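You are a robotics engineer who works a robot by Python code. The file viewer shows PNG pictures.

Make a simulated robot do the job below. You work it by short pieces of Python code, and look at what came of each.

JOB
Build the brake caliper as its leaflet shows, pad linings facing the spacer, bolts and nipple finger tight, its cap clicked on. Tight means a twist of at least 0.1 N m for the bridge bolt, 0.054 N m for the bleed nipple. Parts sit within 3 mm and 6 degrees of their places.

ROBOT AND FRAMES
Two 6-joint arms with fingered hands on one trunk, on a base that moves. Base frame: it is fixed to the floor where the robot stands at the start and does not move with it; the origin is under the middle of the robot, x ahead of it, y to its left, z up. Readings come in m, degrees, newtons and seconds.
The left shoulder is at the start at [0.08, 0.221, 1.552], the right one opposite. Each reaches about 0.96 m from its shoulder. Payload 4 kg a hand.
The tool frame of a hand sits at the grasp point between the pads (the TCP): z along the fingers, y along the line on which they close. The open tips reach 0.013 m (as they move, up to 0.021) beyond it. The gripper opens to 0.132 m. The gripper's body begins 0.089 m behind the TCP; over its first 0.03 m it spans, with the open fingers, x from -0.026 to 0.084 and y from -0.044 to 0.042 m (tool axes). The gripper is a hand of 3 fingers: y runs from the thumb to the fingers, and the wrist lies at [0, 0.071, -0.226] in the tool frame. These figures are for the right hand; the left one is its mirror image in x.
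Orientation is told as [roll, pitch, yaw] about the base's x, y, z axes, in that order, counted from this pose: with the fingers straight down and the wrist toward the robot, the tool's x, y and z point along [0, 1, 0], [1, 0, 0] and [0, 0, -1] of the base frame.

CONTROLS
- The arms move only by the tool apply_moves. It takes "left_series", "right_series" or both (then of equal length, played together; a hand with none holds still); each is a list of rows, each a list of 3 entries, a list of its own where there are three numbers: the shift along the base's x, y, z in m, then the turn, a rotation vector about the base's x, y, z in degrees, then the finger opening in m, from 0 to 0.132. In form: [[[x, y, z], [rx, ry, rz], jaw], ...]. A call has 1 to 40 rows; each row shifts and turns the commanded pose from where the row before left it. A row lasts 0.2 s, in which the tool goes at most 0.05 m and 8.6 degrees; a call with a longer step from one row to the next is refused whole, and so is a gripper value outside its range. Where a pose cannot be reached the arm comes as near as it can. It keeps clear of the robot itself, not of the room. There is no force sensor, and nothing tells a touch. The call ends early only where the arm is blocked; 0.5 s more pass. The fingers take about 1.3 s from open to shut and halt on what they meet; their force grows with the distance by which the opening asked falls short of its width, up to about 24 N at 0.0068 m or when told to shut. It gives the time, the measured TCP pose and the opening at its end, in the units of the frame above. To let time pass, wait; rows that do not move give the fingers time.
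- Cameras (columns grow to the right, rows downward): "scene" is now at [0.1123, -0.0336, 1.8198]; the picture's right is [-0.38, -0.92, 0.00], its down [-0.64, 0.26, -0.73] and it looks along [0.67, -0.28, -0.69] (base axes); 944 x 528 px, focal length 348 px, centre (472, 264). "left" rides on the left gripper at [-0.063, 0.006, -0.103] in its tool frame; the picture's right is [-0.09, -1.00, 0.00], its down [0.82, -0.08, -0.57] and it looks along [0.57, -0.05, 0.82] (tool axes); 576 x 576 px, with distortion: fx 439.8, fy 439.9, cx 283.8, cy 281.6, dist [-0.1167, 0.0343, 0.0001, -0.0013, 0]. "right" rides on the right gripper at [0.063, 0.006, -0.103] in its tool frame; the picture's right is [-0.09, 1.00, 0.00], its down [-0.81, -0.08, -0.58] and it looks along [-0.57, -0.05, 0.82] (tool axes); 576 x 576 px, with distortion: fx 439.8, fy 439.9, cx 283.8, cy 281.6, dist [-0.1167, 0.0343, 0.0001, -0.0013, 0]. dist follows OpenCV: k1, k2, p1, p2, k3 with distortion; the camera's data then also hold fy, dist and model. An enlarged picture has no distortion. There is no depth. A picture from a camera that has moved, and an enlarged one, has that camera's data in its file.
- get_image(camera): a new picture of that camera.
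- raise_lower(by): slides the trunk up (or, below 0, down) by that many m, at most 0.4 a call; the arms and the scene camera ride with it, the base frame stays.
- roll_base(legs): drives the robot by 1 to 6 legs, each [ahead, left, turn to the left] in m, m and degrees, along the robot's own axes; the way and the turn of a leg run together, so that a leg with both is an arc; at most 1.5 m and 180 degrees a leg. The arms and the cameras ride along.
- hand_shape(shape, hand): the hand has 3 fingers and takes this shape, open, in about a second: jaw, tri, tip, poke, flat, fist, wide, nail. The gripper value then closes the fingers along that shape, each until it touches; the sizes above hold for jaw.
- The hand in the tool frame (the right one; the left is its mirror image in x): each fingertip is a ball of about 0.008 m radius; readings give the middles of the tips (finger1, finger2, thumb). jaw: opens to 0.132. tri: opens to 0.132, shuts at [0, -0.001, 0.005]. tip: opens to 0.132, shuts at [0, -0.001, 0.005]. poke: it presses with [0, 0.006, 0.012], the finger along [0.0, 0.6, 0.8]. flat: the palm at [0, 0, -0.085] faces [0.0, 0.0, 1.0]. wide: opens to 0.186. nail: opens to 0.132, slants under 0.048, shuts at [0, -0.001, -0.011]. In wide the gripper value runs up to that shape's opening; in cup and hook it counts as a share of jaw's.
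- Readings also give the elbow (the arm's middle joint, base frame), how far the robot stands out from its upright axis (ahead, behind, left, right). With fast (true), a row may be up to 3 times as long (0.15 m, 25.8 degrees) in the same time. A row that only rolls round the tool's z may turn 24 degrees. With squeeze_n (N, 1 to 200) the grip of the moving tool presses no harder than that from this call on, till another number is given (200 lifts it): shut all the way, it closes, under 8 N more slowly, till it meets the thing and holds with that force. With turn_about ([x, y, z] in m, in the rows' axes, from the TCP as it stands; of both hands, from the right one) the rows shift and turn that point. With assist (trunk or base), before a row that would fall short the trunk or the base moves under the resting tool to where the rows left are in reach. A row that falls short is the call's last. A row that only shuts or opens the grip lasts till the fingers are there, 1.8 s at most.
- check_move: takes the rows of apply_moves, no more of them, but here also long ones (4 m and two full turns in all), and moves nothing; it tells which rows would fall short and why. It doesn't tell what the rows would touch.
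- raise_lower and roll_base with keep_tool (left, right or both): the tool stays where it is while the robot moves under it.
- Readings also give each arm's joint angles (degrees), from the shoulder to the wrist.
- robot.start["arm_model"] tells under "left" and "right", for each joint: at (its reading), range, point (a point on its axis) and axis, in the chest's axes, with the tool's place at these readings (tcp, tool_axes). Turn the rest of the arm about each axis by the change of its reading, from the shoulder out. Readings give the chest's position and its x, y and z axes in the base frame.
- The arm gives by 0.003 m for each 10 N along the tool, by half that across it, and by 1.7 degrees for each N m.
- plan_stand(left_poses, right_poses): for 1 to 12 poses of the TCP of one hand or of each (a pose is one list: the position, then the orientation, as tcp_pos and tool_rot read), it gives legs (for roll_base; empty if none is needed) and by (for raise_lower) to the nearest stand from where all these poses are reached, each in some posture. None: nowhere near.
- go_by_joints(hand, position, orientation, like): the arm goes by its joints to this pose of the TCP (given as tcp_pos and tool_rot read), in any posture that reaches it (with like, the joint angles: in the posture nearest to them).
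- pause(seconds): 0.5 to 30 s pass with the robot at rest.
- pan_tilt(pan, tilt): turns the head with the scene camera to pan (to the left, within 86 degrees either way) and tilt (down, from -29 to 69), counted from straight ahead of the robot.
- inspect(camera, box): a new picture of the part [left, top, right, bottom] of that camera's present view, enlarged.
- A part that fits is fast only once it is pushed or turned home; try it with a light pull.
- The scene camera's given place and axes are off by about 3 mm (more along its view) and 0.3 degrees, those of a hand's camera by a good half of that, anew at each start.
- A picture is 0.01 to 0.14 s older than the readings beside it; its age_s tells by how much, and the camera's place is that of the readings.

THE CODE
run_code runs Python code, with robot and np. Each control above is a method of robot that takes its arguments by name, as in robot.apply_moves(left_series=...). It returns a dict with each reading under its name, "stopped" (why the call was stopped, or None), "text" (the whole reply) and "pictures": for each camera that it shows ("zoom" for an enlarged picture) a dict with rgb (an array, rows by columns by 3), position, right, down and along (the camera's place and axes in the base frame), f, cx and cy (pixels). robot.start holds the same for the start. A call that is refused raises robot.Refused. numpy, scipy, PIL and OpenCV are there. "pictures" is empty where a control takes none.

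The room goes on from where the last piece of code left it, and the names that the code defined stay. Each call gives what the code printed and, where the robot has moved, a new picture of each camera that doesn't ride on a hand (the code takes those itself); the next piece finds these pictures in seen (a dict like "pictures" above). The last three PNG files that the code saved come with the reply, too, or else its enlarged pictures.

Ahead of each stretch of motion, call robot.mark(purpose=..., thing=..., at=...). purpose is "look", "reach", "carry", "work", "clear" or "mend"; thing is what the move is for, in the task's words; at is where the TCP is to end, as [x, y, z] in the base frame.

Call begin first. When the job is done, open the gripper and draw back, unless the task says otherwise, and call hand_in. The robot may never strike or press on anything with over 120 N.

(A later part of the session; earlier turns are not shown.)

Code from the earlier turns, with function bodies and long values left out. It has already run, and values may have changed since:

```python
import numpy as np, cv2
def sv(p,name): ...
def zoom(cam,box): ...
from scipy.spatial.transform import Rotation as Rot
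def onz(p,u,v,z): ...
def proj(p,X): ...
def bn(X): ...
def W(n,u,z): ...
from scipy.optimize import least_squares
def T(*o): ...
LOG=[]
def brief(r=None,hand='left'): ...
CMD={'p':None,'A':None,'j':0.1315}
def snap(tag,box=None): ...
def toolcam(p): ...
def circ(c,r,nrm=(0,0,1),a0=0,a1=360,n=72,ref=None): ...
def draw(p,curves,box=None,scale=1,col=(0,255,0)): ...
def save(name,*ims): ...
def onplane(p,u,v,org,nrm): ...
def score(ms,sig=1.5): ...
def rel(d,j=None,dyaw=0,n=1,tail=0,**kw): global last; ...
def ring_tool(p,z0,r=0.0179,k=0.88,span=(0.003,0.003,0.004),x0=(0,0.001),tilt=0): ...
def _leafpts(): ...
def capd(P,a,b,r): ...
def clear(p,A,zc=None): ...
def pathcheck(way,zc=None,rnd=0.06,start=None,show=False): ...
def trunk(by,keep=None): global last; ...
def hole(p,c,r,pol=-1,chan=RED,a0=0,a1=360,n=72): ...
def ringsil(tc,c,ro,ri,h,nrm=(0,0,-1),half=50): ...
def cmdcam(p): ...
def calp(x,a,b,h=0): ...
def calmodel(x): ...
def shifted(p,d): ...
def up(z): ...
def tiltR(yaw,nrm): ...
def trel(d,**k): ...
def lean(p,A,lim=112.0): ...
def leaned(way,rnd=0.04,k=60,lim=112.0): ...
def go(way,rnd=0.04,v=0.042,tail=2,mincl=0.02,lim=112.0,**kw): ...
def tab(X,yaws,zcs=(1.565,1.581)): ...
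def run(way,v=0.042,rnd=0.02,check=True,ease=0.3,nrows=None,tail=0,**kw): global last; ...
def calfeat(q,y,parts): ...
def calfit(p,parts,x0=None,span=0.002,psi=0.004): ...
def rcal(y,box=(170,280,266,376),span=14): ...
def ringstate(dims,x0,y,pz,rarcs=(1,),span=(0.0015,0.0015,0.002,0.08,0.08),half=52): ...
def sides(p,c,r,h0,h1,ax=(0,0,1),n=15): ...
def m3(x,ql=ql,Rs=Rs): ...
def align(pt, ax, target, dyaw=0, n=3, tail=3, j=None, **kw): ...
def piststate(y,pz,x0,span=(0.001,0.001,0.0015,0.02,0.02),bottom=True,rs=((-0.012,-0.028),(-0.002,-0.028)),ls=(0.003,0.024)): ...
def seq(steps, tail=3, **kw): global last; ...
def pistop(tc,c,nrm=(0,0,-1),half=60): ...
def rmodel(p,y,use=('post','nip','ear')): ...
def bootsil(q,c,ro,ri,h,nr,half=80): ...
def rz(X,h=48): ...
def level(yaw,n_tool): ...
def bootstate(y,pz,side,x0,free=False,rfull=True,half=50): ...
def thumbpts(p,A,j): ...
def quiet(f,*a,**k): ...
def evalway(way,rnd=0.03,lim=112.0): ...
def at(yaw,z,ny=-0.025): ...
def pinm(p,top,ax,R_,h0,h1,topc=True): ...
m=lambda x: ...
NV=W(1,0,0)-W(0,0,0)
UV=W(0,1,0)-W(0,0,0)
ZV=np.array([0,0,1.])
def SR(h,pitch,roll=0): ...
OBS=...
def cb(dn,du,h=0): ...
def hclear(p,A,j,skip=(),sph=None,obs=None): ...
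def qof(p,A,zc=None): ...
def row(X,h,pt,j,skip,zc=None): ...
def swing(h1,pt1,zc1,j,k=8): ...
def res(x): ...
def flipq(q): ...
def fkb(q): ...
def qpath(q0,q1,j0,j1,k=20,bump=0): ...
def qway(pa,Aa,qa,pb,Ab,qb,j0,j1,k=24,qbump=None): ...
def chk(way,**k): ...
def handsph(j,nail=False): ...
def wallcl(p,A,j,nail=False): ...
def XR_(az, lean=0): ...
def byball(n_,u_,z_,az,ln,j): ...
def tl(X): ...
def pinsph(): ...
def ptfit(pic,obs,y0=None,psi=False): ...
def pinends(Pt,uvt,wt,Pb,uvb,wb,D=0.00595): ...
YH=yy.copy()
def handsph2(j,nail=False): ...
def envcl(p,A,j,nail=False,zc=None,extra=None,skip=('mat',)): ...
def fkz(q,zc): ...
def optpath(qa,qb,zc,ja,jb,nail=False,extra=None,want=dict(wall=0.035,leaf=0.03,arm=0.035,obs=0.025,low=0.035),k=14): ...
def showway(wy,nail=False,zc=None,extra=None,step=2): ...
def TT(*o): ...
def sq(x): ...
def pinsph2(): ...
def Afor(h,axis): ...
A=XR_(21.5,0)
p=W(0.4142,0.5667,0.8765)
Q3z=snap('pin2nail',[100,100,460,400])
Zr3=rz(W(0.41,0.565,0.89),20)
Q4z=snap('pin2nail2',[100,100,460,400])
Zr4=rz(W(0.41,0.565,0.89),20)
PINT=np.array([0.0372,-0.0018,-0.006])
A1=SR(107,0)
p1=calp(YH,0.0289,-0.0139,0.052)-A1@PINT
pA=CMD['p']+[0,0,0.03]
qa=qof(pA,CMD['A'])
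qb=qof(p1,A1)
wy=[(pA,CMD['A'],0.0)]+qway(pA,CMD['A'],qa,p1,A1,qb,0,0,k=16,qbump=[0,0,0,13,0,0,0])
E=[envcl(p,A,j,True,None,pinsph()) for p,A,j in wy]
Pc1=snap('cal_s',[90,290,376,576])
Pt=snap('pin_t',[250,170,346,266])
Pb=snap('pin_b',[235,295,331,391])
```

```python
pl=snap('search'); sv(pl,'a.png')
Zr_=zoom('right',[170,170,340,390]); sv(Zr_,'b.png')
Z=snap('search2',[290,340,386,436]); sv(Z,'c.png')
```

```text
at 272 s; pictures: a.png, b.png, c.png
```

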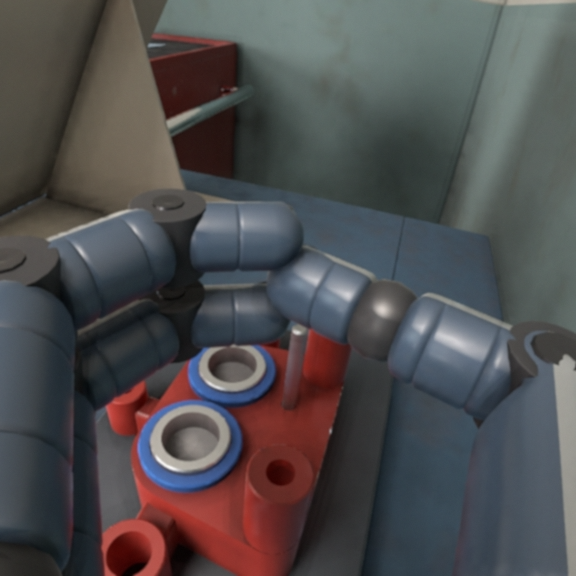

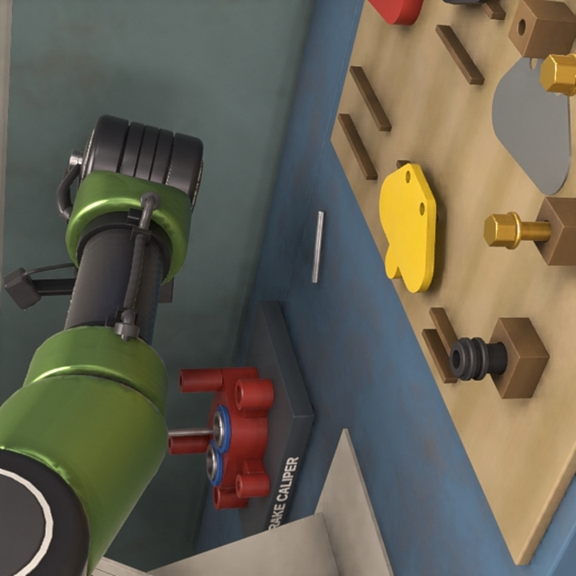

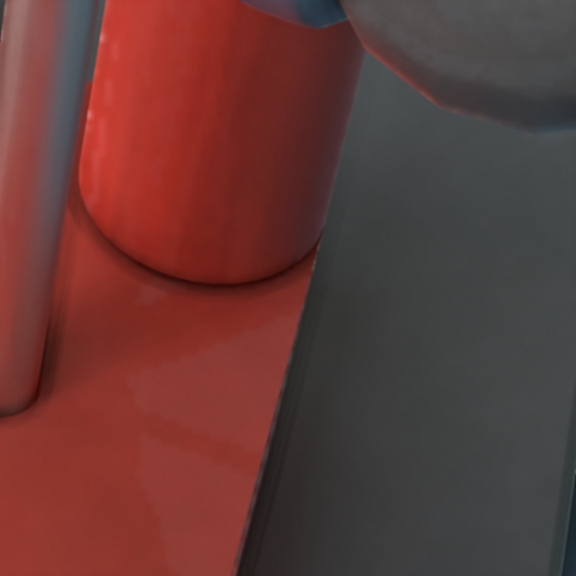

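```python
a=bn(onz(Zr_,320,211,0.8877)); b=bn(onz(Zr_,315,282,0.8877)); print(a,b,np.linalg.norm(a-b))
Zr2=rz(W(*(a+b)/2),22); sv(Zr2,'c.png')
l=[x for x in LOG if x['tag']=='pin2nail2'][-1]; tc=toolcam(l)
for z_ in(-0.007,-0.006,-0.005,-0.004):
    a_=onplane(tc,312,209,np.array([0,0,z_]),np.array([0,0,1.])); b_=onplane(tc,283,461,np.array([0,0,z_]),np.array([0,0,1.])); print(z_,a_,b_,np.linalg.norm(a_-b_))
az=np.degrees(np.arctan2(*(a-b)[[1,0]])); dv=(a-b)/np.linalg.norm(a-b)
g=b+[0.008,0.002,0]+0.019*dv; print(az,g)
A2=XR_(az,0); p2=W(g[0],g[1],0.92)
print(qof(p2,A2),clear(p2,A2),qof(p2-[0,0,0.043],A2),envcl(p2-[0,0,0.043],A2,0.016,True))
```

```text
[0.3783 0.5957 0.8877] [0.3533 0.643  0.8877] 0.05349997079641728
-0.007 [-0.0178 -0.0013 -0.007 ] [ 0.036  -0.0014 -0.007 ] 0.05375057271303209
-0.006 [-0.0173 -0.0013 -0.006 ] [ 0.037  -0.0015 -0.006 ] 0.05431281719747803
-0.005 [-0.0169 -0.0014 -0.005 ] [ 0.038  -0.0015 -0.005 ] 0.05487506168192397
-0.004 [-0.0165 -0.0015 -0.004 ] [ 0.039  -0.0016 -0.004 ] 0.05543730616636993
-62.22137197347682 [0.3702 0.6282 0.8877]
[  61.6483    6.9049    0.       96.2307  -18.0417  -66.9405 -152.2282] {'cl': np.float64(0.04973996440416616), 'q6': np.float64(66.94050070768527), 'D': np.float64(0.5356237046350522), 'q1': np.float64(61.64832590938164), 'q4': np.float64(96.23068729503434)} [  61.6465    6.5165    0.       89.5323  -19.1675  -60.2232 -149.703 ] {'wall': np.float64(0.07280758731058969), 'leaf': np.float64(0.06816827910198991), 'arm': np.float64(0.05100260861592821), 'obs': 0.0652856946767881, 'low': np.float64(-0.010000000000000009)}
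at 272 s; pictures: c.png
```

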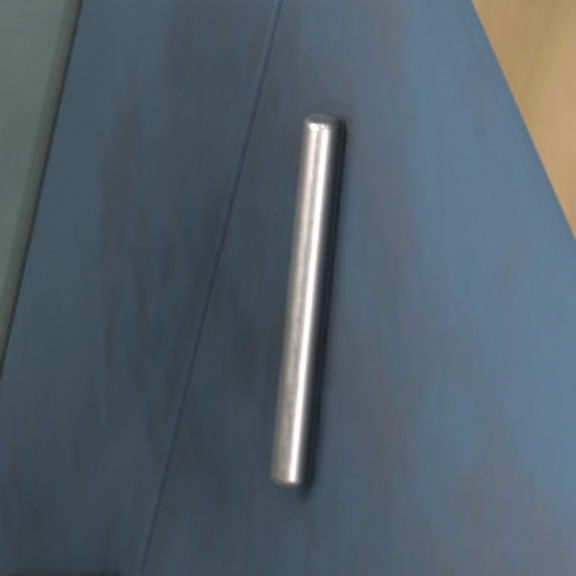

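```python
p2=W(g[0],g[1],0.905); pv=p2+[0,0,0.025]
qa=qof(CMD['p'],CMD['A']); qb=qof(pv,A2)
wy=qway(CMD['p'],CMD['A'],qa,pv,A2,qb,0.02,0.02,k=12,qbump=[0,0,0,10,0,0,0])+[(p2,A2,0.02)]
E=[envcl(p,A,j,True) for p,A,j in wy]; print({k:round(float(min(e[k] for e in E)),3) for k in E[0]})
robot.mark(purpose='mend',thing='pad pin',at=W(g[0],g[1],0.878).round(4).tolist())
if min(e['wall'] for e in E)>0.01 and min(e['obs'] for e in E)>0.015 and min(e['arm'] for e in E)>0.025:
    run(wy,rnd=0.01,tail=2)
    Q2z=snap('drop3h',[150,130,430,410]); sv(Q2z,'a.png')
    Zr4=rz(W(0.37,0.622,0.898),30); sv(Zr4,'c.png')
```

```text
{'wall': 0.042, 'leaf': 0.074, 'arm': 0.049, 'obs': 0.026, 'low': 0.018}
t 276.4 stopped None | tcp [0.3688 0.6279 0.9055] rot [-0.3, -0.1, 167.4] open 0.0187 tips [[-0.0121, 0.0184, -0.0102], [0.0115, 0.0179, -0.0111], [-0.0003, -0.019, -0.012]] q [62.2, 6.6, 0.0, 94.3, -18.2, -65.0, -151.9] chest z 1.4723 {}
   err mm (n,u,z) [-1.4 -0.3  0.5] rows 20
at 276 s; pictures: scene, a.png, c.png
```

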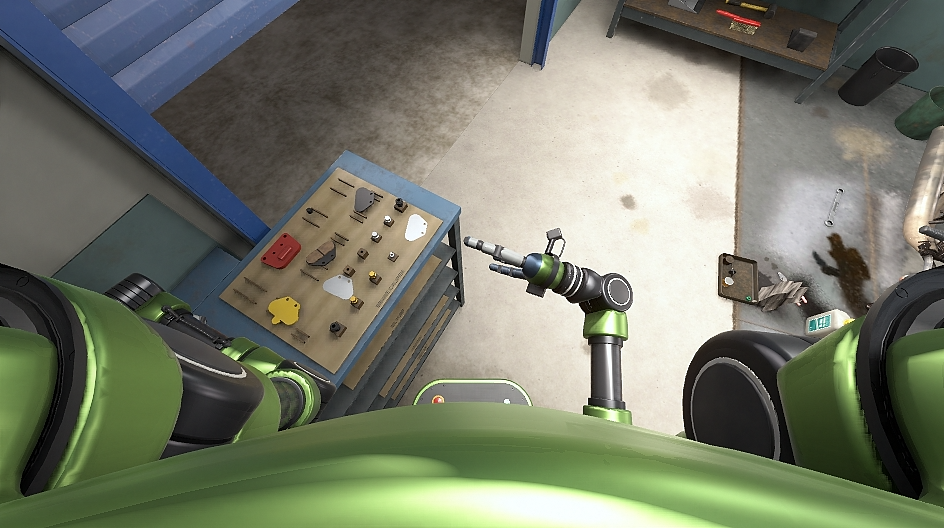

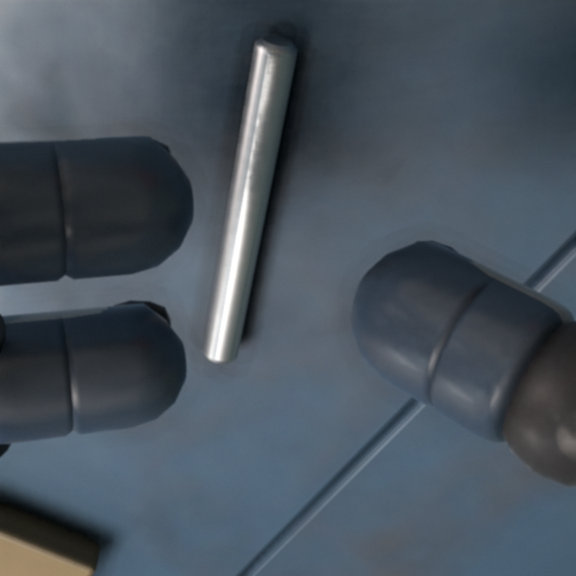

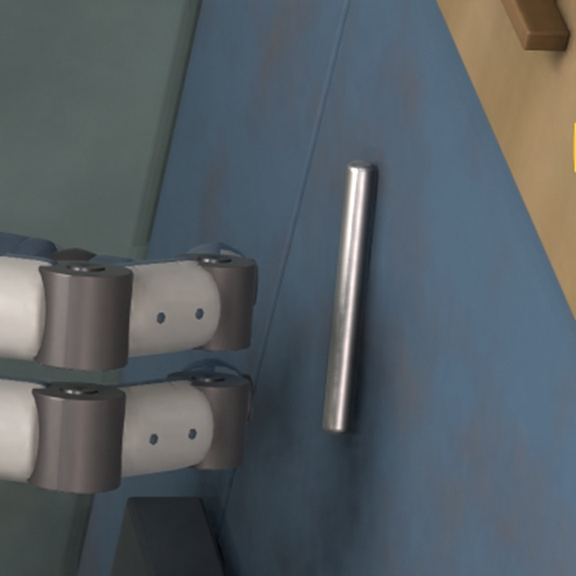

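```python
pb=cmdcam(Q2z)
for z_ in(0.884,0.886,0.888):
    a=bn(onz(pb,275,48,z_));b=bn(onz(pb,221,353,z_)); print(z_,a,b,np.linalg.norm(a-b),np.degrees(np.arctan2(*(b-a)[[1,0]])))
print(T((pb,275,46),(Zr4,336,430)),T((pb,221,354),(Zr4,361,165)))
```

```text
0.884 [0.3595 0.6448 0.884 ] [0.3813 0.5942 0.884 ] 0.05516090330154786 -66.70721974583488
0.886 [0.3591 0.6454 0.886 ] [0.3806 0.5956 0.886 ] 0.054268332050713554 -66.707219745835
0.888 [0.3588 0.6459 0.888 ] [0.3799 0.5969 0.888 ] 0.05337576079987956 -66.70721974583496
(array([0.3583, 0.6463, 0.8862]), array([0.9, 0.9])) (array([0.3801, 0.5962, 0.8863]), array([0.7, 0.7]))
at 276 s; pictures: none, as the robot has not moved
```

```python
A=XR_(-66.7,0); p=W(0.3654,0.6278,0.8780)
run([(p+[0,0,0.006],A,0.015),(p,A,0.014)],rnd=0.004,nrows=5,tail=2)
rel([0,0,0],j=0.0,n=1,tail=1,squeeze_n=7)
Q3z=snap('pin3nail',[215,190,375,410])
rel([0,0,0.006],n=2,tail=2)
Q4z=snap('pin3nail2',[215,190,375,410]); save('a.png',Q3z['rgb'],Q4z['rgb'])
Pt=snap('pin_t',[250,190,346,286]); Pb=snap('pin_b',[235,325,331,421]); save('b.png',Pt['rgb'],Pb['rgb'])
Zr4=rz(W(0.37,0.622,0.89),26); sv(Zr4,'c.png')
```

```text
t 278.2 stopped None | tcp [0.3654 0.6281 0.8787] rot [0.0, -0.1, 162.7] open 0.0144 tips [[-0.0125, 0.016, -0.0111], [0.0114, 0.015, -0.0115], [0.0005, -0.016, -0.0122]] q [63.0, 5.4, 0.0, 91.4, -15.0, -59.6, -156.4] chest z 1.4722 {}
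   err mm (n,u,z) [-0.   0.3  0.7] rows 7
t 279.6 stopped None | tcp [0.3654 0.628  0.8792] rot [0.1, 0.0, 162.7] open 0.0 tips [[-0.0119, 0.0067, -0.0106], [0.0119, 0.0067, -0.011], [0.0006, -0.0078, -0.0139]] q [63.0, 5.4, 0.0, 91.4, -15.0, -59.6, -156.4] chest z 1.4723 {}
   err mm [0.  0.2 1.2]
t 280.6 stopped None | tcp [0.3652 0.6282 0.8837] rot [0.0, -0.1, 162.7] open 0.0 tips [[-0.0119, 0.0067, -0.0106], [0.0117, 0.0058, -0.0109], [0.0006, -0.0078, -0.0139]] q [63.1, 5.5, 0.0, 92.2, -14.8, -60.5, -156.8] chest z 1.4723 {}
   err mm [-0.2  0.4 -0.3]
at 281 s; pictures: scene, a.png, b.png, c.png
```

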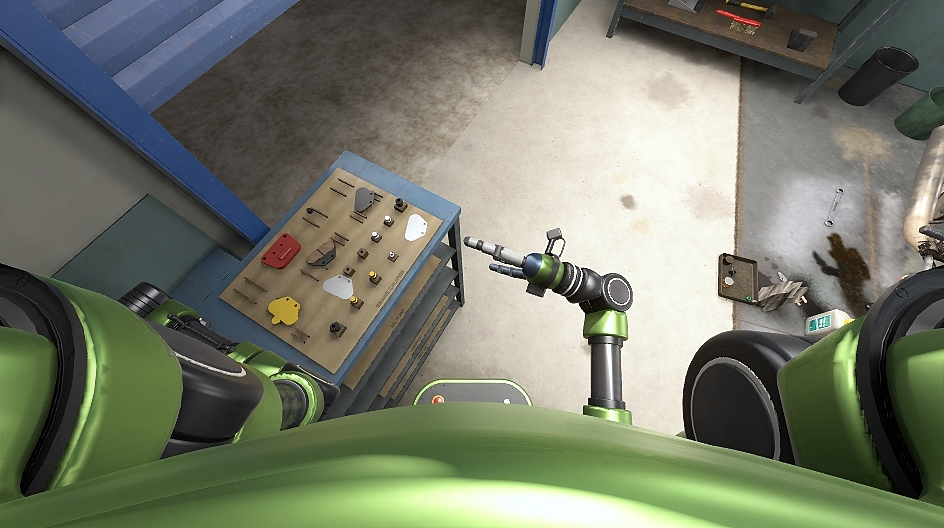

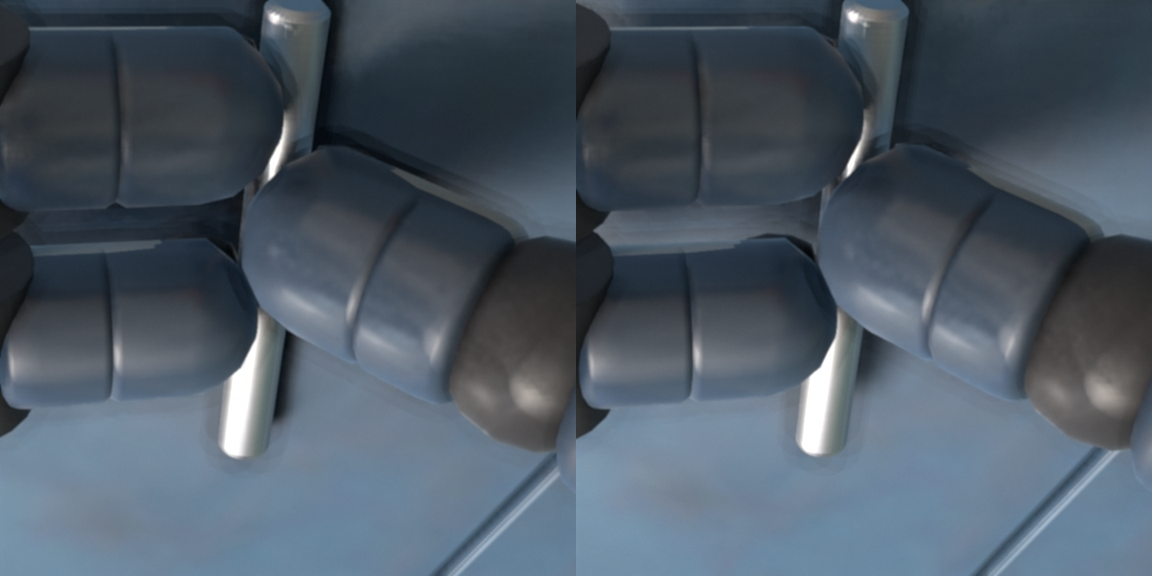

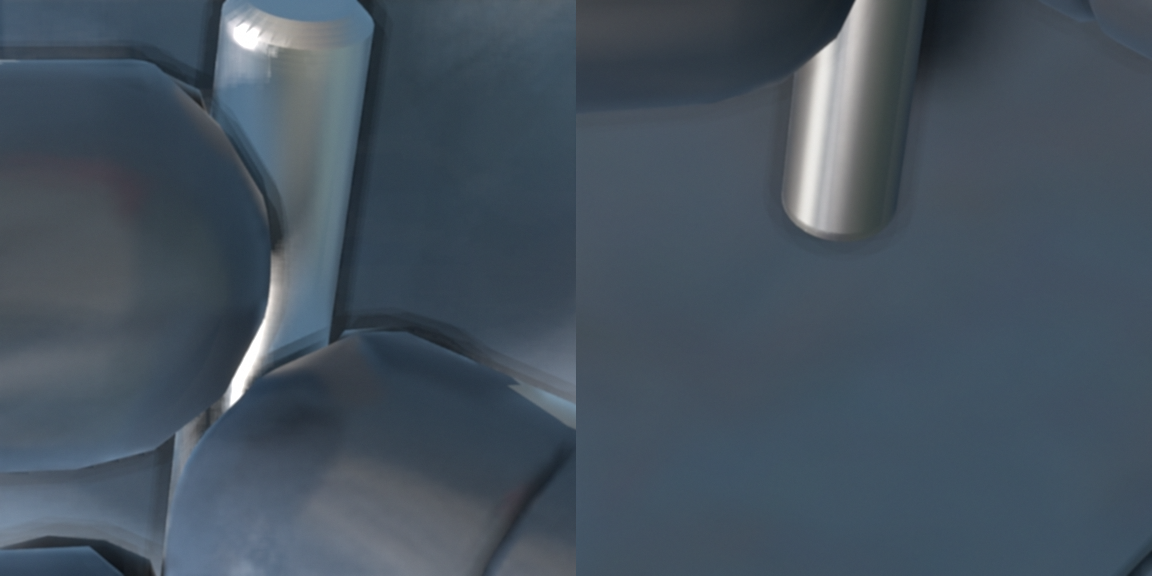

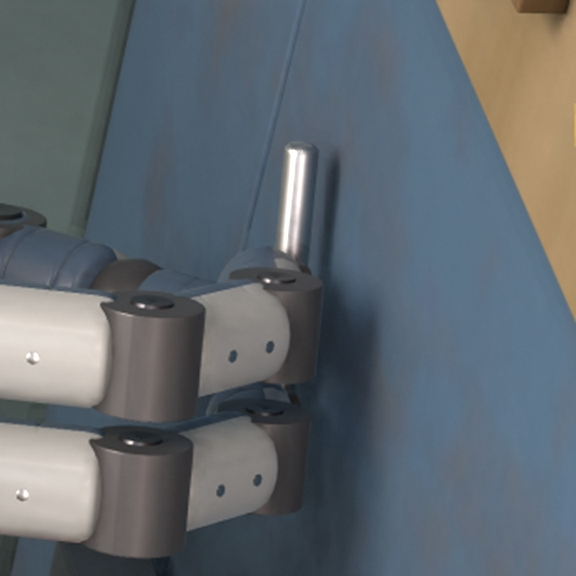

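```python
Pa_=snap('c0',[250,175,346,271]); Pb_=snap('c1',[235,285,331,381])
last=robot.pause(seconds=2.0); brief()
Pa2=snap('c2',[250,175,346,271]); Pb2=snap('c3',[235,285,331,381])
save('a.png',Pa_['rgb'],Pa2['rgb']); save('b.png',Pb_['rgb'],Pb2['rgb'])
def shiftof(a,b,box):
    g=lambda p: cv2.cvtColor(p['rgb'],cv2.COLOR_RGB2GRAY).astype(np.float32)
    x0,y0,x1,y1=box; t=g(a)[y0:y1,x0:x1]; r=cv2.matchTemplate(g(b),t,cv2.TM_CCOEFF_NORMED); _,m,_,loc=cv2.minMaxLoc(r); return loc[0]-x0,loc[1]-y0,round(m,3)
print(shiftof(Pa_,Pa2,(200,50,400,170)),shiftof(Pb_,Pb2,(180,400,350,510)),shiftof(Pa_,Pa2,(60,130,200,200)))
```

```text
t 282.6 stopped None | tcp [0.3652 0.6281 0.8837] rot [0.0, -0.1, 162.7] open 0.0 tips [[-0.0119, 0.0067, -0.0106], [0.0117, 0.0058, -0.0109], [0.0006, -0.0078, -0.0139]] q [63.1, 5.5, 0.0, 92.2, -14.8, -60.5, -156.7] chest z 1.4723 {}
(0, 0, 0.999) (0, 0, 0.999) (0, 0, 0.963)
at 283 s; pictures: scene, a.png, b.png
```

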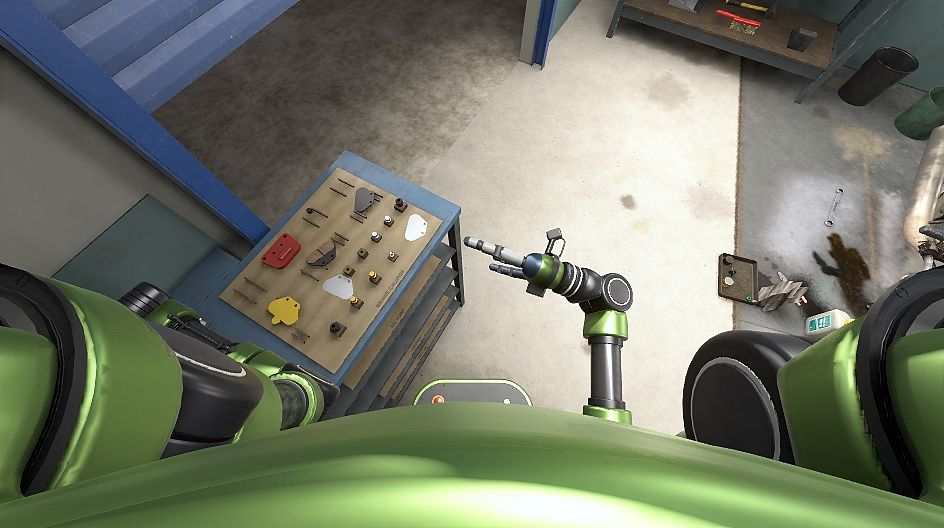

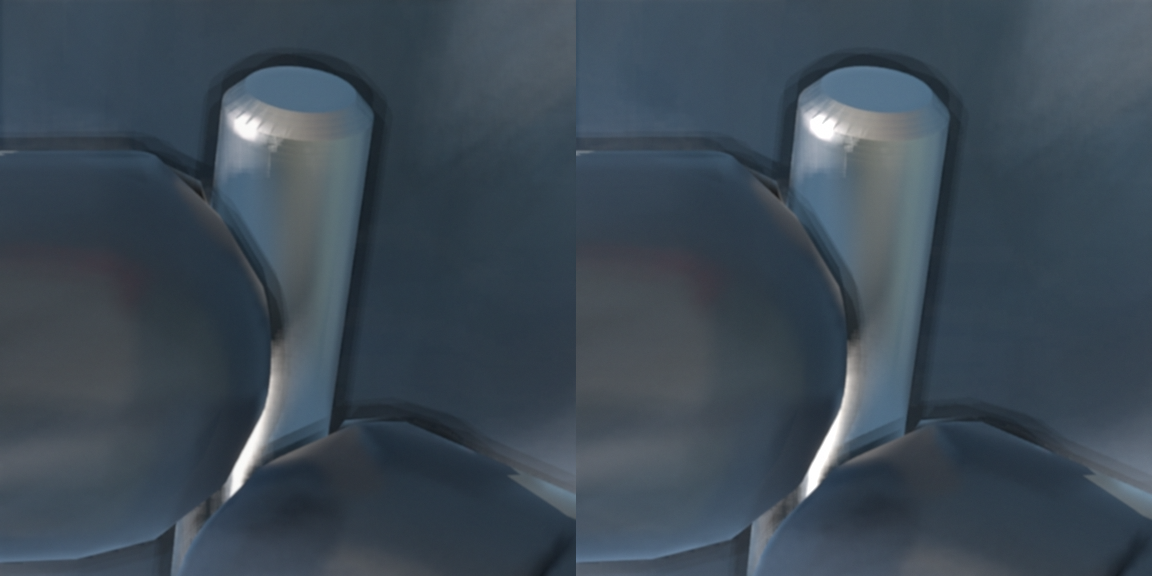

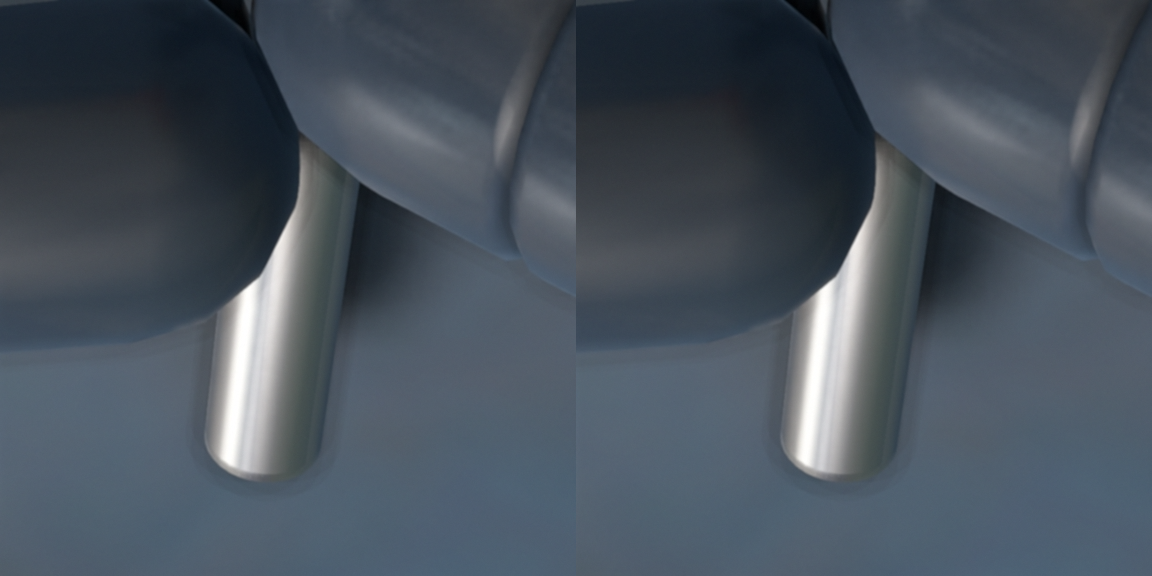

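```python
PINT=np.array([0.0370,-0.002,-0.0057])
A1=SR(107,0); p1=calp(YH,0.0289,-0.0139,0.048)-A1@PINT
pA=CMD['p']+[0,0,0.015]
qa=qof(pA,CMD['A']); qb=qof(p1,A1); print(qa,qb)
wy=[(pA,CMD['A'],0.0)]+qway(pA,CMD['A'],qa,p1,A1,qb,0,0,k=16,qbump=[0,0,0,14,0,0,0])
E=[envcl(p,A,j,True,None,pinsph()) for p,A,j in wy]; print({k:round(float(min(e[k] for e in E)),3) for k in E[0]})
print([(np.round(bn(p),3).tolist(),round(np.degrees(np.arcsin(-A[2,2])))) for p,A,j in wy[::2]])
robot.mark(purpose='carry',thing='pad pin',at=(p1-[0,0,0.054]).round(4).tolist())
run(wy[:9],rnd=0.008,nrows=13,tail=1)
Pa2=snap('c2',[250,175,346,271]); Pb2=snap('c3',[235,285,331,381])
save('a.png',Pa_['rgb'],Pa2['rgb']); save('b.png',Pb_['rgb'],Pb2['rgb'])
```

```text
[  62.3101    5.4434    0.       94.4577  -15.1656  -62.4167 -156.5551] [  58.5096   21.3451    0.       54.1861  -95.6663  -69.0994 -164.5324]
{'wall': 0.039, 'leaf': 0.07, 'arm': 0.047, 'obs': 0.011, 'low': 0.012}
[([0.365, 0.628, 0.899], 90), ([0.38, 0.666, 0.926], 79), ([0.389, 0.702, 0.954], 69), ([0.393, 0.735, 0.979], 59), ([0.392, 0.762, 0.997], 48), ([0.388, 0.784, 1.007], 37), ([0.383, 0.799, 1.012], 25), ([0.379, 0.806, 1.014], 13), ([0.379, 0.806, 1.015], 0)]
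t 285.6 stopped None | tcp [0.3915 0.7623 0.9974] rot [-39.8, 13.3, 163.5] open 0.0 tips [[-0.0115, 0.0063, -0.0093], [0.0114, 0.0034, -0.0121], [0.0007, -0.0083, -0.0125]] q [60.9, 13.5, 0.0, 88.5, -55.2, -65.9, -160.9] chest z 1.4723 {}
   err mm (n,u,z) [-0.5  0.3  0.8] rows 14
at 286 s; pictures: scene, a.png, b.png
```

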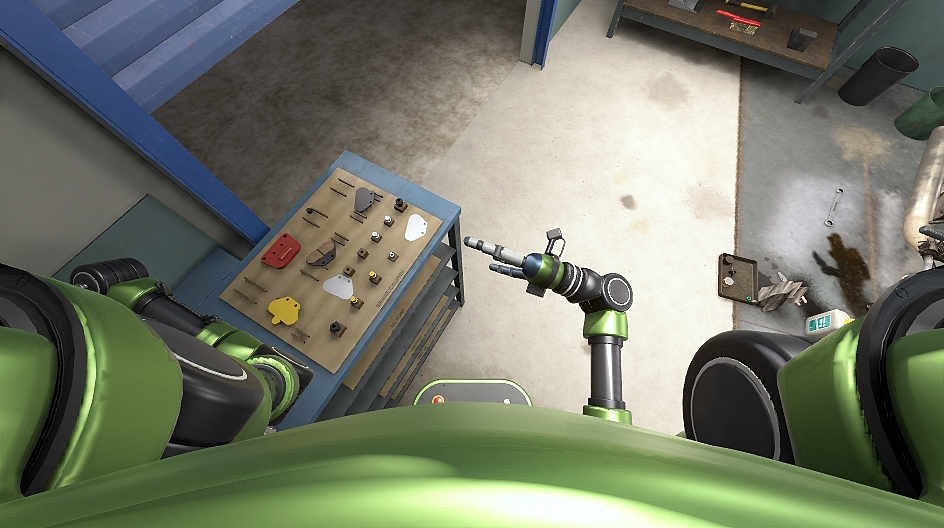

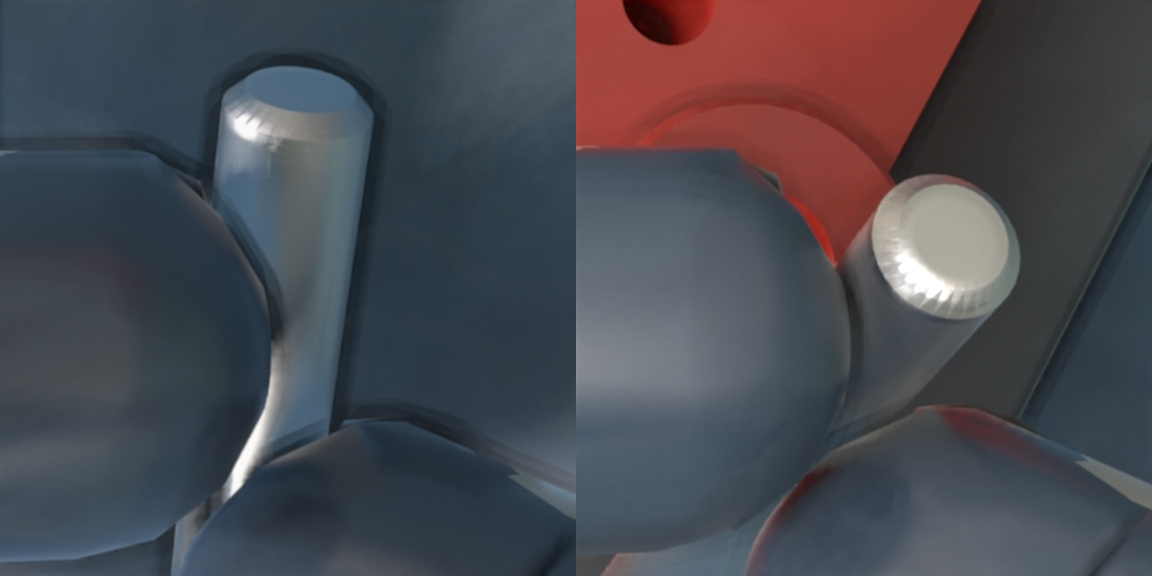

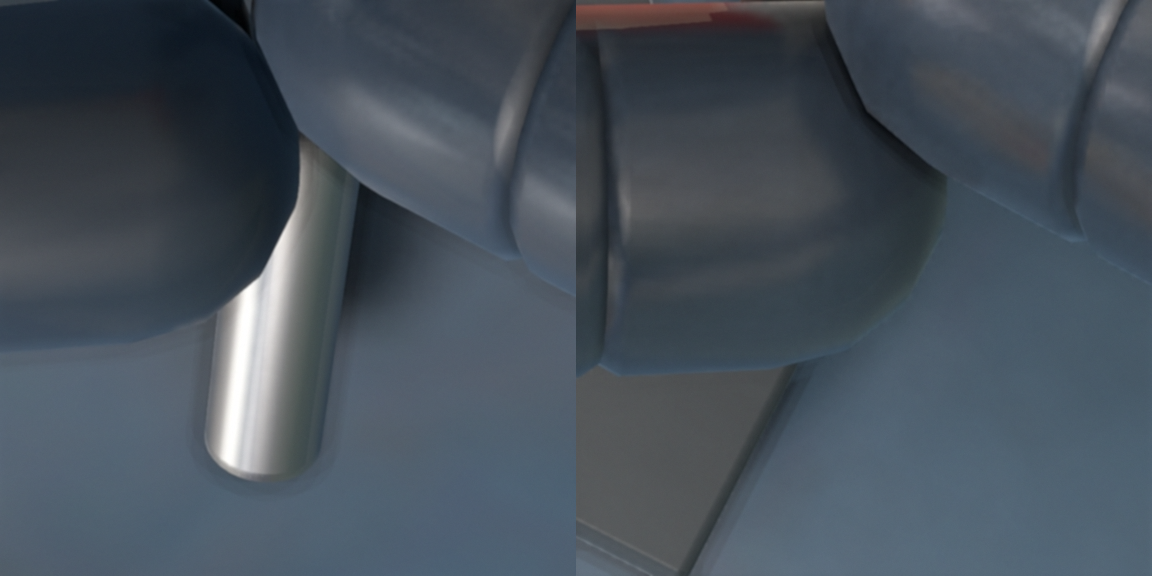

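```python
pl=snap('hang'); sv(pl,'a.png')
Rh=rz(CMD['p']-[0,0,0.02],40); sv(Rh,'b.png')
Ph=snap('hangz',[215,165,375,325]); sv(Ph,'c.png')
```

```text
at 286 s; pictures: a.png, b.png, c.png
```

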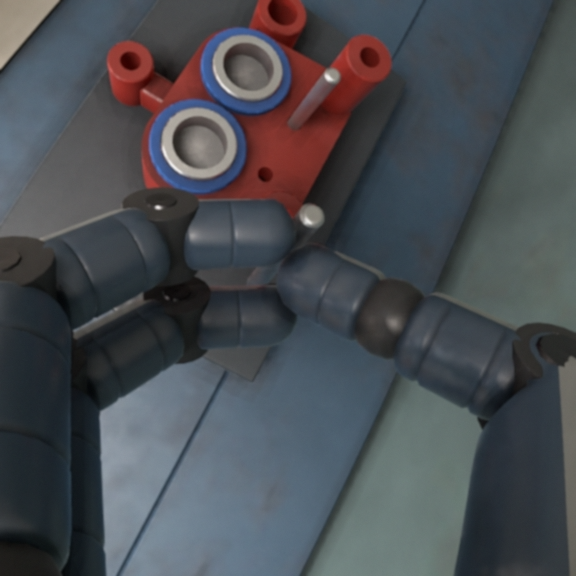

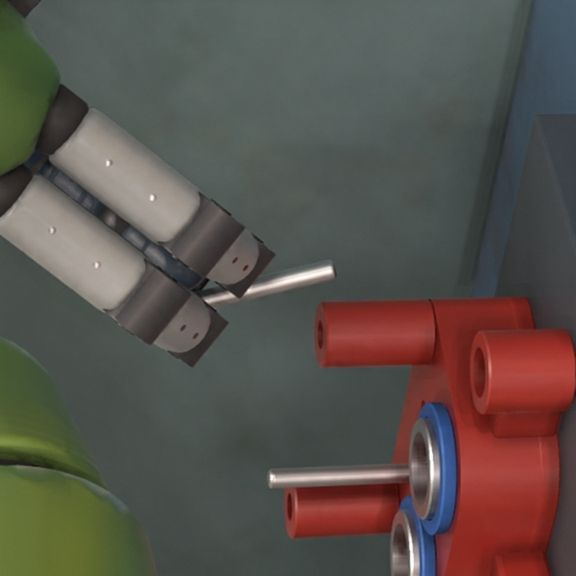

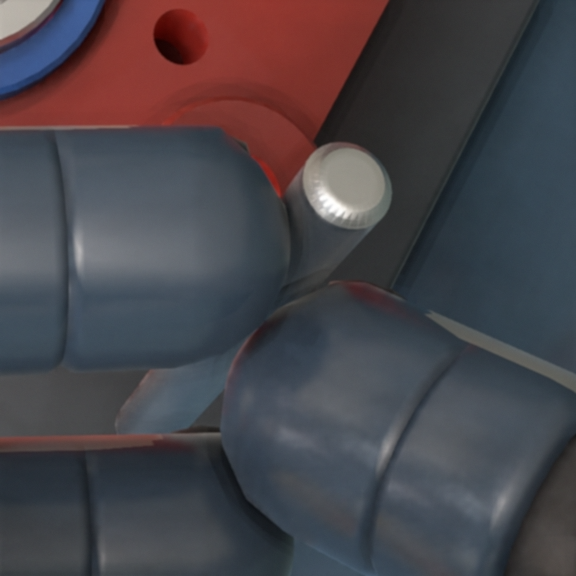

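```python
Pc1=snap('cal_s',[100,0,400,300]); sv(Pc1,'a.png')
y0=ptfit(pl,[((0.0289,-0.0139,0),(265,174)),((0.0388,0.0378,0.033),(369,55)),((-0.0438,0,-0.0059),(130,60)),((0,-0.0204,0.0067),(199,144)),((0,0.0204,0.0067),(249,68))],YH)
y1=calfit(Pc1,['pinR','postL','postoL','nip'],y0,span=0.001)[0]; print(y1.round(4))
obsR=[((0.0388,-0.0378,0.033),(320,334)),((0.0388,0.0378,0.033),(291,513)),((-0.002,-0.0616,-0.0041),(479,371)),((0,-0.0204,0.0067),(424,467))]
D_=np.array([np.array(uv)-np.ravel(proj(Rh,calp(y1,*k))) for k,uv in obsR]); print(D_); dsh=D_.mean(0)
pc=cmdcam(Ph)
def pinres(x):
    top=x[:3]; ax=np.array([x[3],x[4],-1.]); ax/=np.linalg.norm(ax); bot=top+0.056*ax
    def ld(pic,uv,off=0):
        a=np.ravel(proj(pic,top))+off;b=np.ravel(proj(pic,bot))+off;d=(b-a)/np.linalg.norm(b-a); w=np.array(uv)-a; return d[0]*w[1]-d[1]*w[0]
    return np.r_[np.ravel(proj(pc,top))-[352,180],(np.ravel(proj(pc,bot-0.001*ax))-[144,421])*0.5,(np.ravel(proj(Rh,bot))+dsh-[335,269.5])*3,ld(Rh,(207,300),dsh)*3]
s=least_squares(pinres,np.r_[CMD['p']+[0,0,0.02],0,0],x_scale=[1e-3]*3+[0.02]*2); print(s.fun.round(1))
top=s.x[:3]; axw=np.array([s.x[3],s.x[4],-1.]); axw/=np.linalg.norm(axw); bot=top+0.056*axw
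print(bn(top),bn(bot),'tilt',np.degrees(np.arccos(-axw[2])),'tool',tl(top),tl(bot),'D',86*np.dot(top-pc['position'],pc['along'])/pc['f'])
```

```text
ptfit [ 0.3531  0.8167  0.9333 -0.0065] [-0.1  0.1  0.4  1.8 -0.   0.2  0.1 -0.6 -0.6 -1.6]
  fit med px 0.24, inliers 111/142
[ 0.3532  0.8167  0.9332 -0.0058]
[[ 1.2093  5.5236]
 [ 2.6518 12.5486]
 [ 1.532   4.1538]
 [ 5.4056  5.8157]]
[-0.3 -1.2  0.5  1.3  0.9  1.4  2.8]
[0.3897 0.7659 1.0194] [0.3947 0.7547 0.9648] tilt 12.681341261668926 tool [-0.0177 -0.0047 -0.0143] [0.0257 0.0078 0.0187] D 0.005344400445022708
at 286 s; pictures: a.png
```

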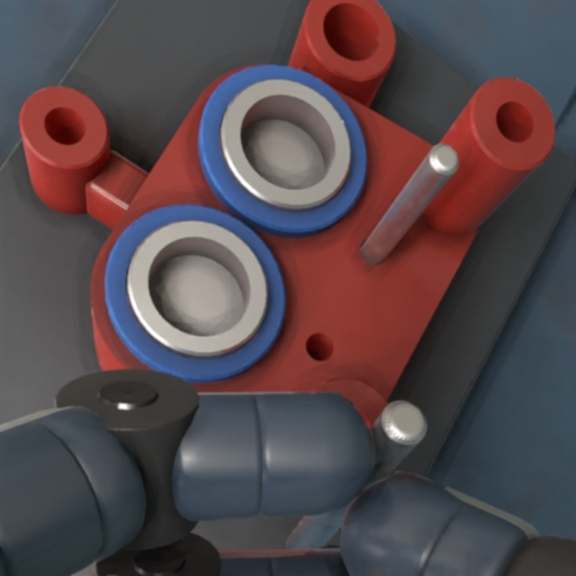

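```python
Ph2=snap('hangz2',[238,195,334,291]); sv(Ph2,'a.png')
Rh2=rz(W(0.393,0.76,0.985),22); sv(Rh2,'b.png')
print(Ph2['f'],Rh2['f'])
```

```text
2622.1 5679.4
at 286 s; pictures: a.png, b.png
```

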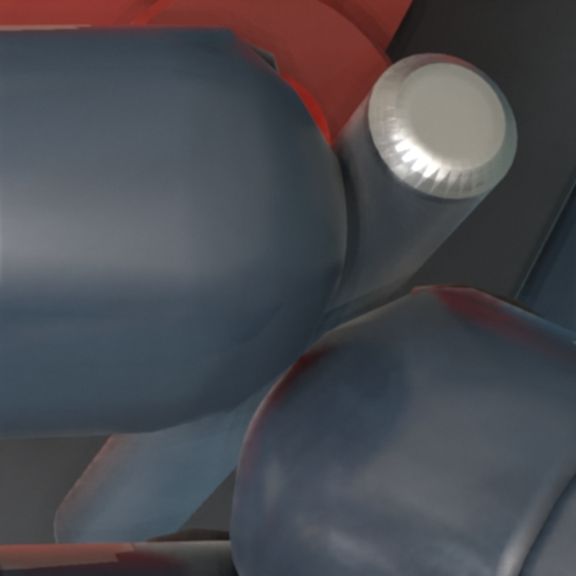

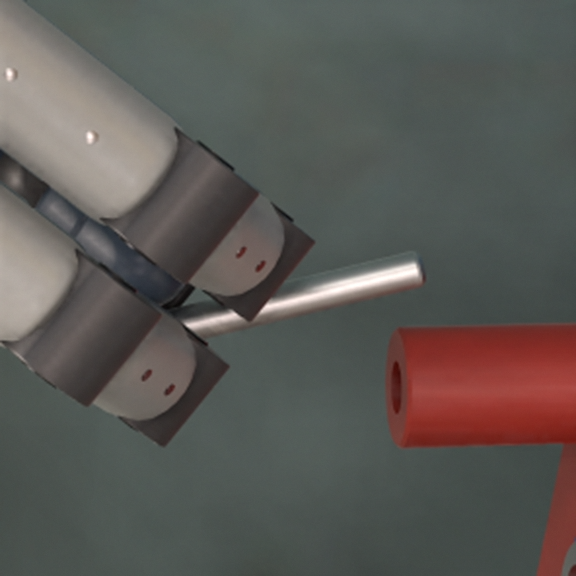

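```python
pc=cmdcam(Ph2); dsh=np.array([397,387])-np.ravel(proj(Rh2,calp(y1,0.0388,-0.0378,0.033))); print(dsh)
def pinres(x,wd):
    top=x[:3]; ax=np.array([x[3],x[4],-1.]); ax/=np.linalg.norm(ax); bot=top+0.0542*ax
    a=np.ravel(proj(Rh2,top))+dsh;b=np.ravel(proj(Rh2,bot))+dsh;d=(b-a)/np.linalg.norm(b-a); w=np.array([200,322])-a
    return np.r_[np.ravel(proj(pc,top))-[443,126],(np.ravel(proj(pc,bot))-[107,530])*0.3,(b-[418,269]),d[0]*w[1]-d[1]*w[0],wd*(0.006*pc['f']/np.dot(top-pc['position'],pc['along'])-147)]
for wd in(0,3):
    s=least_squares(pinres,np.r_[CMD['p']+[0,0,0.02],0,0],x_scale=[1e-3]*3+[0.02]*2,args=(wd,)); print(s.fun.round(1))
    top=s.x[:3]; axw=np.array([s.x[3],s.x[4],-1.]); axw/=np.linalg.norm(axw); bot=top+0.055*axw
    print(bn(top),bn(bot),'tilt',np.degrees(np.arccos(-axw[2])),'tool',tl(top),tl(bot))
    a_,b_=tl(top),tl(bot); d_=(b_-a_)/np.linalg.norm(b_-a_)
    for t in last['left_fingertips']:
        t=np.array(t)-[0,0,0.002]; w=t-a_; print('   dist',round(np.linalg.norm(w-(w@d_)*d_),4),'at',round(w@d_,4))
im=draw(cmdcam(Ph2),[circ(calp(y1,0.0388,-0.0378,0.033),0.009)]); save('a.png',im)
for nm in('up','th'): pass
print('DIP check',np.ravel(proj(Rh2,CMD['p']+CMD['A']@[-0.012,0.028,-0.015]))+dsh,np.ravel(proj(Rh2,CMD['p']+CMD['A']@[0.012,0.026,-0.016]))+dsh)
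```

```text
[ 3.9683 11.3571]
[-0.1 -0.5 -0.2 -1.3  1.  -0.2  3.2  0. ]
[0.3899 0.7659 1.0181] [0.3949 0.7548 0.9644] tilt 12.726117189384773 tool [-0.0168 -0.0046 -0.0134] [0.0259 0.0076 0.0191]
   dist 0.0096 at 0.0078
   dist 0.0179 at 0.0232
   dist 0.0132 at 0.0121
[ 1.4 -1.1  3.   0.6 18.4 -3.6 -1.6 21.6]
[0.3907 0.7672 1.0148] [0.3962 0.7553 0.9614] tilt 13.745129725174012 tool [-0.0152 -0.005  -0.0101] [0.0281 0.007  0.0216]
   dist 0.011 at 0.0047
   dist 0.0194 at 0.0205
   dist 0.014 at 0.0093
DIP check [173.1849 385.919 ] [263.1594 256.4826]
at 286 s; pictures: a.png
```

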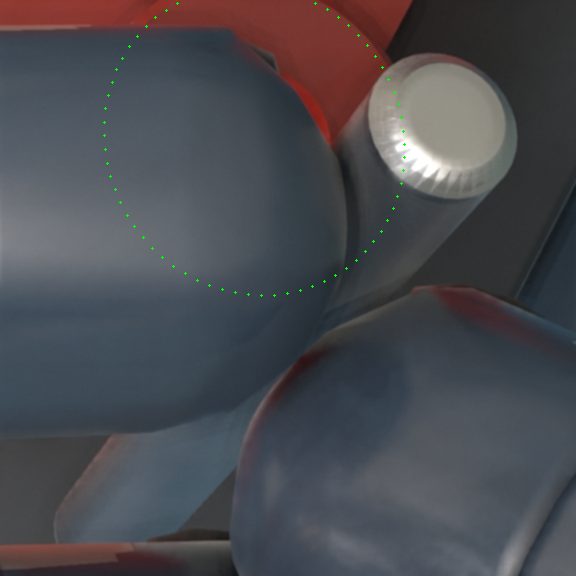

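```python
PB=np.array([0.027,0.0073,0.0203]); PTp=np.array([-0.016,-0.0048,-0.012]); AXT=(PB-PTp)/np.linalg.norm(PB-PTp)
def pinsph3(): return np.array([[*(PB-AXT*s),0.003] for s in np.linspace(0.003,0.054,10)])
def upright(A,axt,dyaw=0):
    v=A@axt; r=np.cross(v,-ZV); r=r/np.linalg.norm(r)*np.arcsin(np.linalg.norm(r))
    return Rot.from_rotvec(np.radians(dyaw)*ZV).as_matrix()@Rot.from_rotvec(r).as_matrix()@A
HRc=calp(y1,0.0289,-0.0139,0)
for dy in(-40,-30,-20,-10,0,10):
    A=upright(CMD['A'],AXT,dy); p=HRc+[0,0,-0.009]-A@PB; q=qof(p,A)
    print(dy,'pitch %.0f'%np.degrees(np.arcsin(-A[2,2])),[(k,round(v*1000,1)) for k,v in hclear(p+0.002*UV,A,0,sph=handsph(0.008,True))[:3]],np.round(q).astype(int),'cl %.3f'%clear(p,A)['cl'],'wall %.3f'%wallcl(p,A,0.01,True)[0])
```

```text
-40 pitch 36 [('postR', -4.9), ('pisR', 5.0), ('cal', 11.7)] [ 73  -4   0  97 -19 -22 145] cl -0.006 wall 0.086
-30 pitch 36 [('postR', -4.4), ('pisR', 5.0), ('cal', 11.7)] [ 69  -1   0  94 -46 -30 173] cl 0.017 wall 0.077
-20 pitch 36 [('postR', -2.5), ('pisR', 5.0), ('cal', 11.7)] [  65    3    0   89  -59  -40 -171] cl 0.034 wall 0.070
-10 pitch 36 [('postR', -0.3), ('pisR', 5.2), ('cal', 11.7)] [  63    8    0   83  -66  -50 -162] cl 0.044 wall 0.064
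0 pitch 36 [('postR', -2.0), ('pisR', 6.5), ('cal', 11.7)] [  62   14    0   75  -70  -60 -155] cl 0.050 wall 0.058
10 pitch 36 [('postR', -5.4), ('pisR', 8.7), ('cal', 11.7)] [  62   20    0   66  -72  -69 -148] cl 0.051 wall 0.041
at 286 s; pictures: none, as the robot has not moved
```

```python
OB2=dict(OBS)
for nm,(a,b,r_,h_) in {'postR':(0.0388,-0.0378,0.0095,0.033),'postL':(0.0388,0.0378,0.0095,0.033),'pisR':(0,-0.0204,0.0193,0.0067),'pisL':(0,0.0204,0.0193,0.0067),'cal':(0,0,0.07,0),'pinL':(0.0289,0.0139,0.003,0.044)}.items():
    c_=bn(calp(y1,a,b,h_));OB2[nm]=(c_[0],c_[1],r_,c_[2])
for dy in(-75,-60,-50,-20,-15,-10,-5,0,20,30,40):
    A=upright(CMD['A'],AXT,dy); o=[]
    for dep in(0,0.004,0.007):
        p=HRc+[0,0,-dep]-A@PB
        S=handsph(0.002,True); S[:,2]-=0.002
        o.append([(k,round(v*1000,1)) for k,v in hclear(p,A,0,sph=S,obs=OB2)[:1]][0])
    q=qof(p,A)
    print(dy,o,None if q is None else (np.round(q).astype(int).tolist(),'cl %.3f'%clear(p,A)['cl']),'wall %.3f'%wallcl(p,A,0.01,True)[0])
A=upright(CMD['A'],AXT,-10); p=HRc-A@PB
for t in last['left_fingertips']: print(bn(p+A@(np.array(t)-[0,0,0.002]))-bn(HRc))
```

```text
-75 [('postR', 6.3), ('postR', 2.8), ('postR', 0.5)] ([93, -5, 0, 98, 64, -52, 54], 'cl -0.035') wall 0.116
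-60 [('postR', 4.9), ('postR', 1.3), ('postR', -1.5)] ([85, -7, 0, 100, 48, -32, 74], 'cl -0.028') wall 0.105
-50 [('postR', 4.3), ('postR', 0.8), ('postR', -2.0)] ([79, -6, 0, 99, 21, -23, 103], 'cl -0.034') wall 0.095
-20 [('postR', 1.8), ('postR', 0.4), ('postR', -1.9)] ([65, 3, 0, 89, -58, -40, -172], 'cl 0.033') wall 0.070
-15 [('postR', 0.1), ('postR', 0.1), ('postR', -1.6)] ([64, 6, 0, 86, -62, -45, -167], 'cl 0.040') wall 0.067
-10 [('postR', -1.6), ('postR', -1.6), ('postR', -1.6)] ([63, 8, 0, 83, -65, -50, -162], 'cl 0.044') wall 0.064
-5 [('postR', -3.4), ('postR', -3.4), ('postR', -3.4)] ([62, 11, 0, 80, -68, -55, -159], 'cl 0.048') wall 0.062
0 [('postR', -5.0), ('postR', -5.0), ('postR', -5.0)] ([62, 14, 0, 76, -70, -60, -155], 'cl 0.050') wall 0.058
20 [('postR', -8.3), ('postR', -8.3), ('postR', -8.3)] ([62, 27, 0, 56, -73, -77, -142], 'cl 0.049') wall 0.026
30 [('postR', -8.9), ('postR', -8.9), ('postR', -8.9)] ([63, 36, 0, 41, -73, -84, -133], 'cl 0.042') wall 0.012
40 [('postR', -8.9), ('postR', -8.9), ('postR', -8.9)] None wall -0.020
[-0.0094 -0.0039  0.0488]
[-0.0001 -0.0185  0.0332]
[ 0.0081 -0.0107  0.0443]
at 286 s; pictures: none, as the robot has not moved
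```

```python
def Ains(dy,tilt):
    A=upright(CMD['A'],AXT,dy); d=np.cos(np.radians(100))*NV+np.sin(np.radians(100))*UV
    return Rot.from_rotvec(np.radians(tilt)*np.cross(ZV,d)).as_matrix()@A
Af=Ains(-15,4.5); print(Af@(-AXT))
for dep in(-0.01,0,0.004,0.006):
    p=HRc+[0,0,-dep]-Af@PB; S=handsph(0.002,True); S[:,2]-=0.002
    print(dep,[(k,round(v*1000,1)) for k,v in hclear(p,Af,0,sph=S,obs=OB2)[:2]],np.round(qof(p,Af)),clear(p,Af)['cl'])
b0=CMD['p']+CMD['A']@PB
Am=Ains(-6,-4); Am2=Ains(-10,2)
way=[(b0+[0,0,0.016]-CMD['A']@PB,CMD['A'],0.0),(calp(y1,0.034,-0.036,0.047)-Am@PB,Am,0.0),(HRc+[0,0,0.040]-Am2@PB,Am2,0.0),(HRc+[0,0,0.014]-Af@PB,Af,0.0)]
for p,A,j in way: print(np.round(qof(p,A)),[(k,round(v*1000,1)) for k,v in hclear(p,A,0,sph=np.r_[S,pinsph3()],obs=OB2)[:2]])
run(way,rnd=0.006,nrows=18,tail=2)
pl=snap('hang2',[150,110,420,380]); sv(pl,'a.png')
Rh2=rz(HRc+[0,0,0.025],24); sv(Rh2,'b.png')
Ph3=snap('hangz2',[238,195,334,291]); save('c.png',Ph2['rgb'],Ph3['rgb'])
```

```text
[0.0398 0.0676 0.997 ]
-0.01 [('postR', 5.0), ('pinL', 24.4)] [  66.    5.    0.   92.  -53.  -47. -173.] 0.02963312209352765
0 [('postR', 1.4), ('pisR', 17.6)] [  66.    5.    0.   90.  -55.  -46. -171.] 0.030189314957432635
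0.004 [('postR', 1.4), ('pisR', 13.6)] [  66.    5.    0.   89.  -55.  -45. -171.] 0.03045455008869328
0.006 [('postR', 1.4), ('pisR', 11.6)] [  66.    5.    0.   89.  -55.  -45. -170.] 0.030530730462859416
[  60.   14.    0.   91.  -55.  -67. -163.] [('postR', 17.8), ('cal', 45.8)]
[  59.   11.    0.   86.  -68.  -61. -166.] [('postR', 14.0), ('pisR', 44.0)]
[  64.    8.    0.   92.  -57.  -54. -172.] [('postR', 16.3), ('pinL', 21.7)]
[  66.    5.    0.   92.  -53.  -47. -174.] [('postR', 8.1), ('pisR', 11.6)]
NOT RUN: left hand would fall short: row 16 (row 16: joint 6 at its end (1 is at the shoulder); short by 0.005 m and 2.0 degrees; another posture of the arm reaches the last pose; with assist the robot looks for a place from which the rows are in reach)
left fingertips at the last pose, as now bent (base frame): [[1.197, -0.016, 0.996], [1.193, -0.034, 0.98], [1.205, -0.032, 0.992]]
at 286 s; pictures: scene, a.png, b.png, c.png
```

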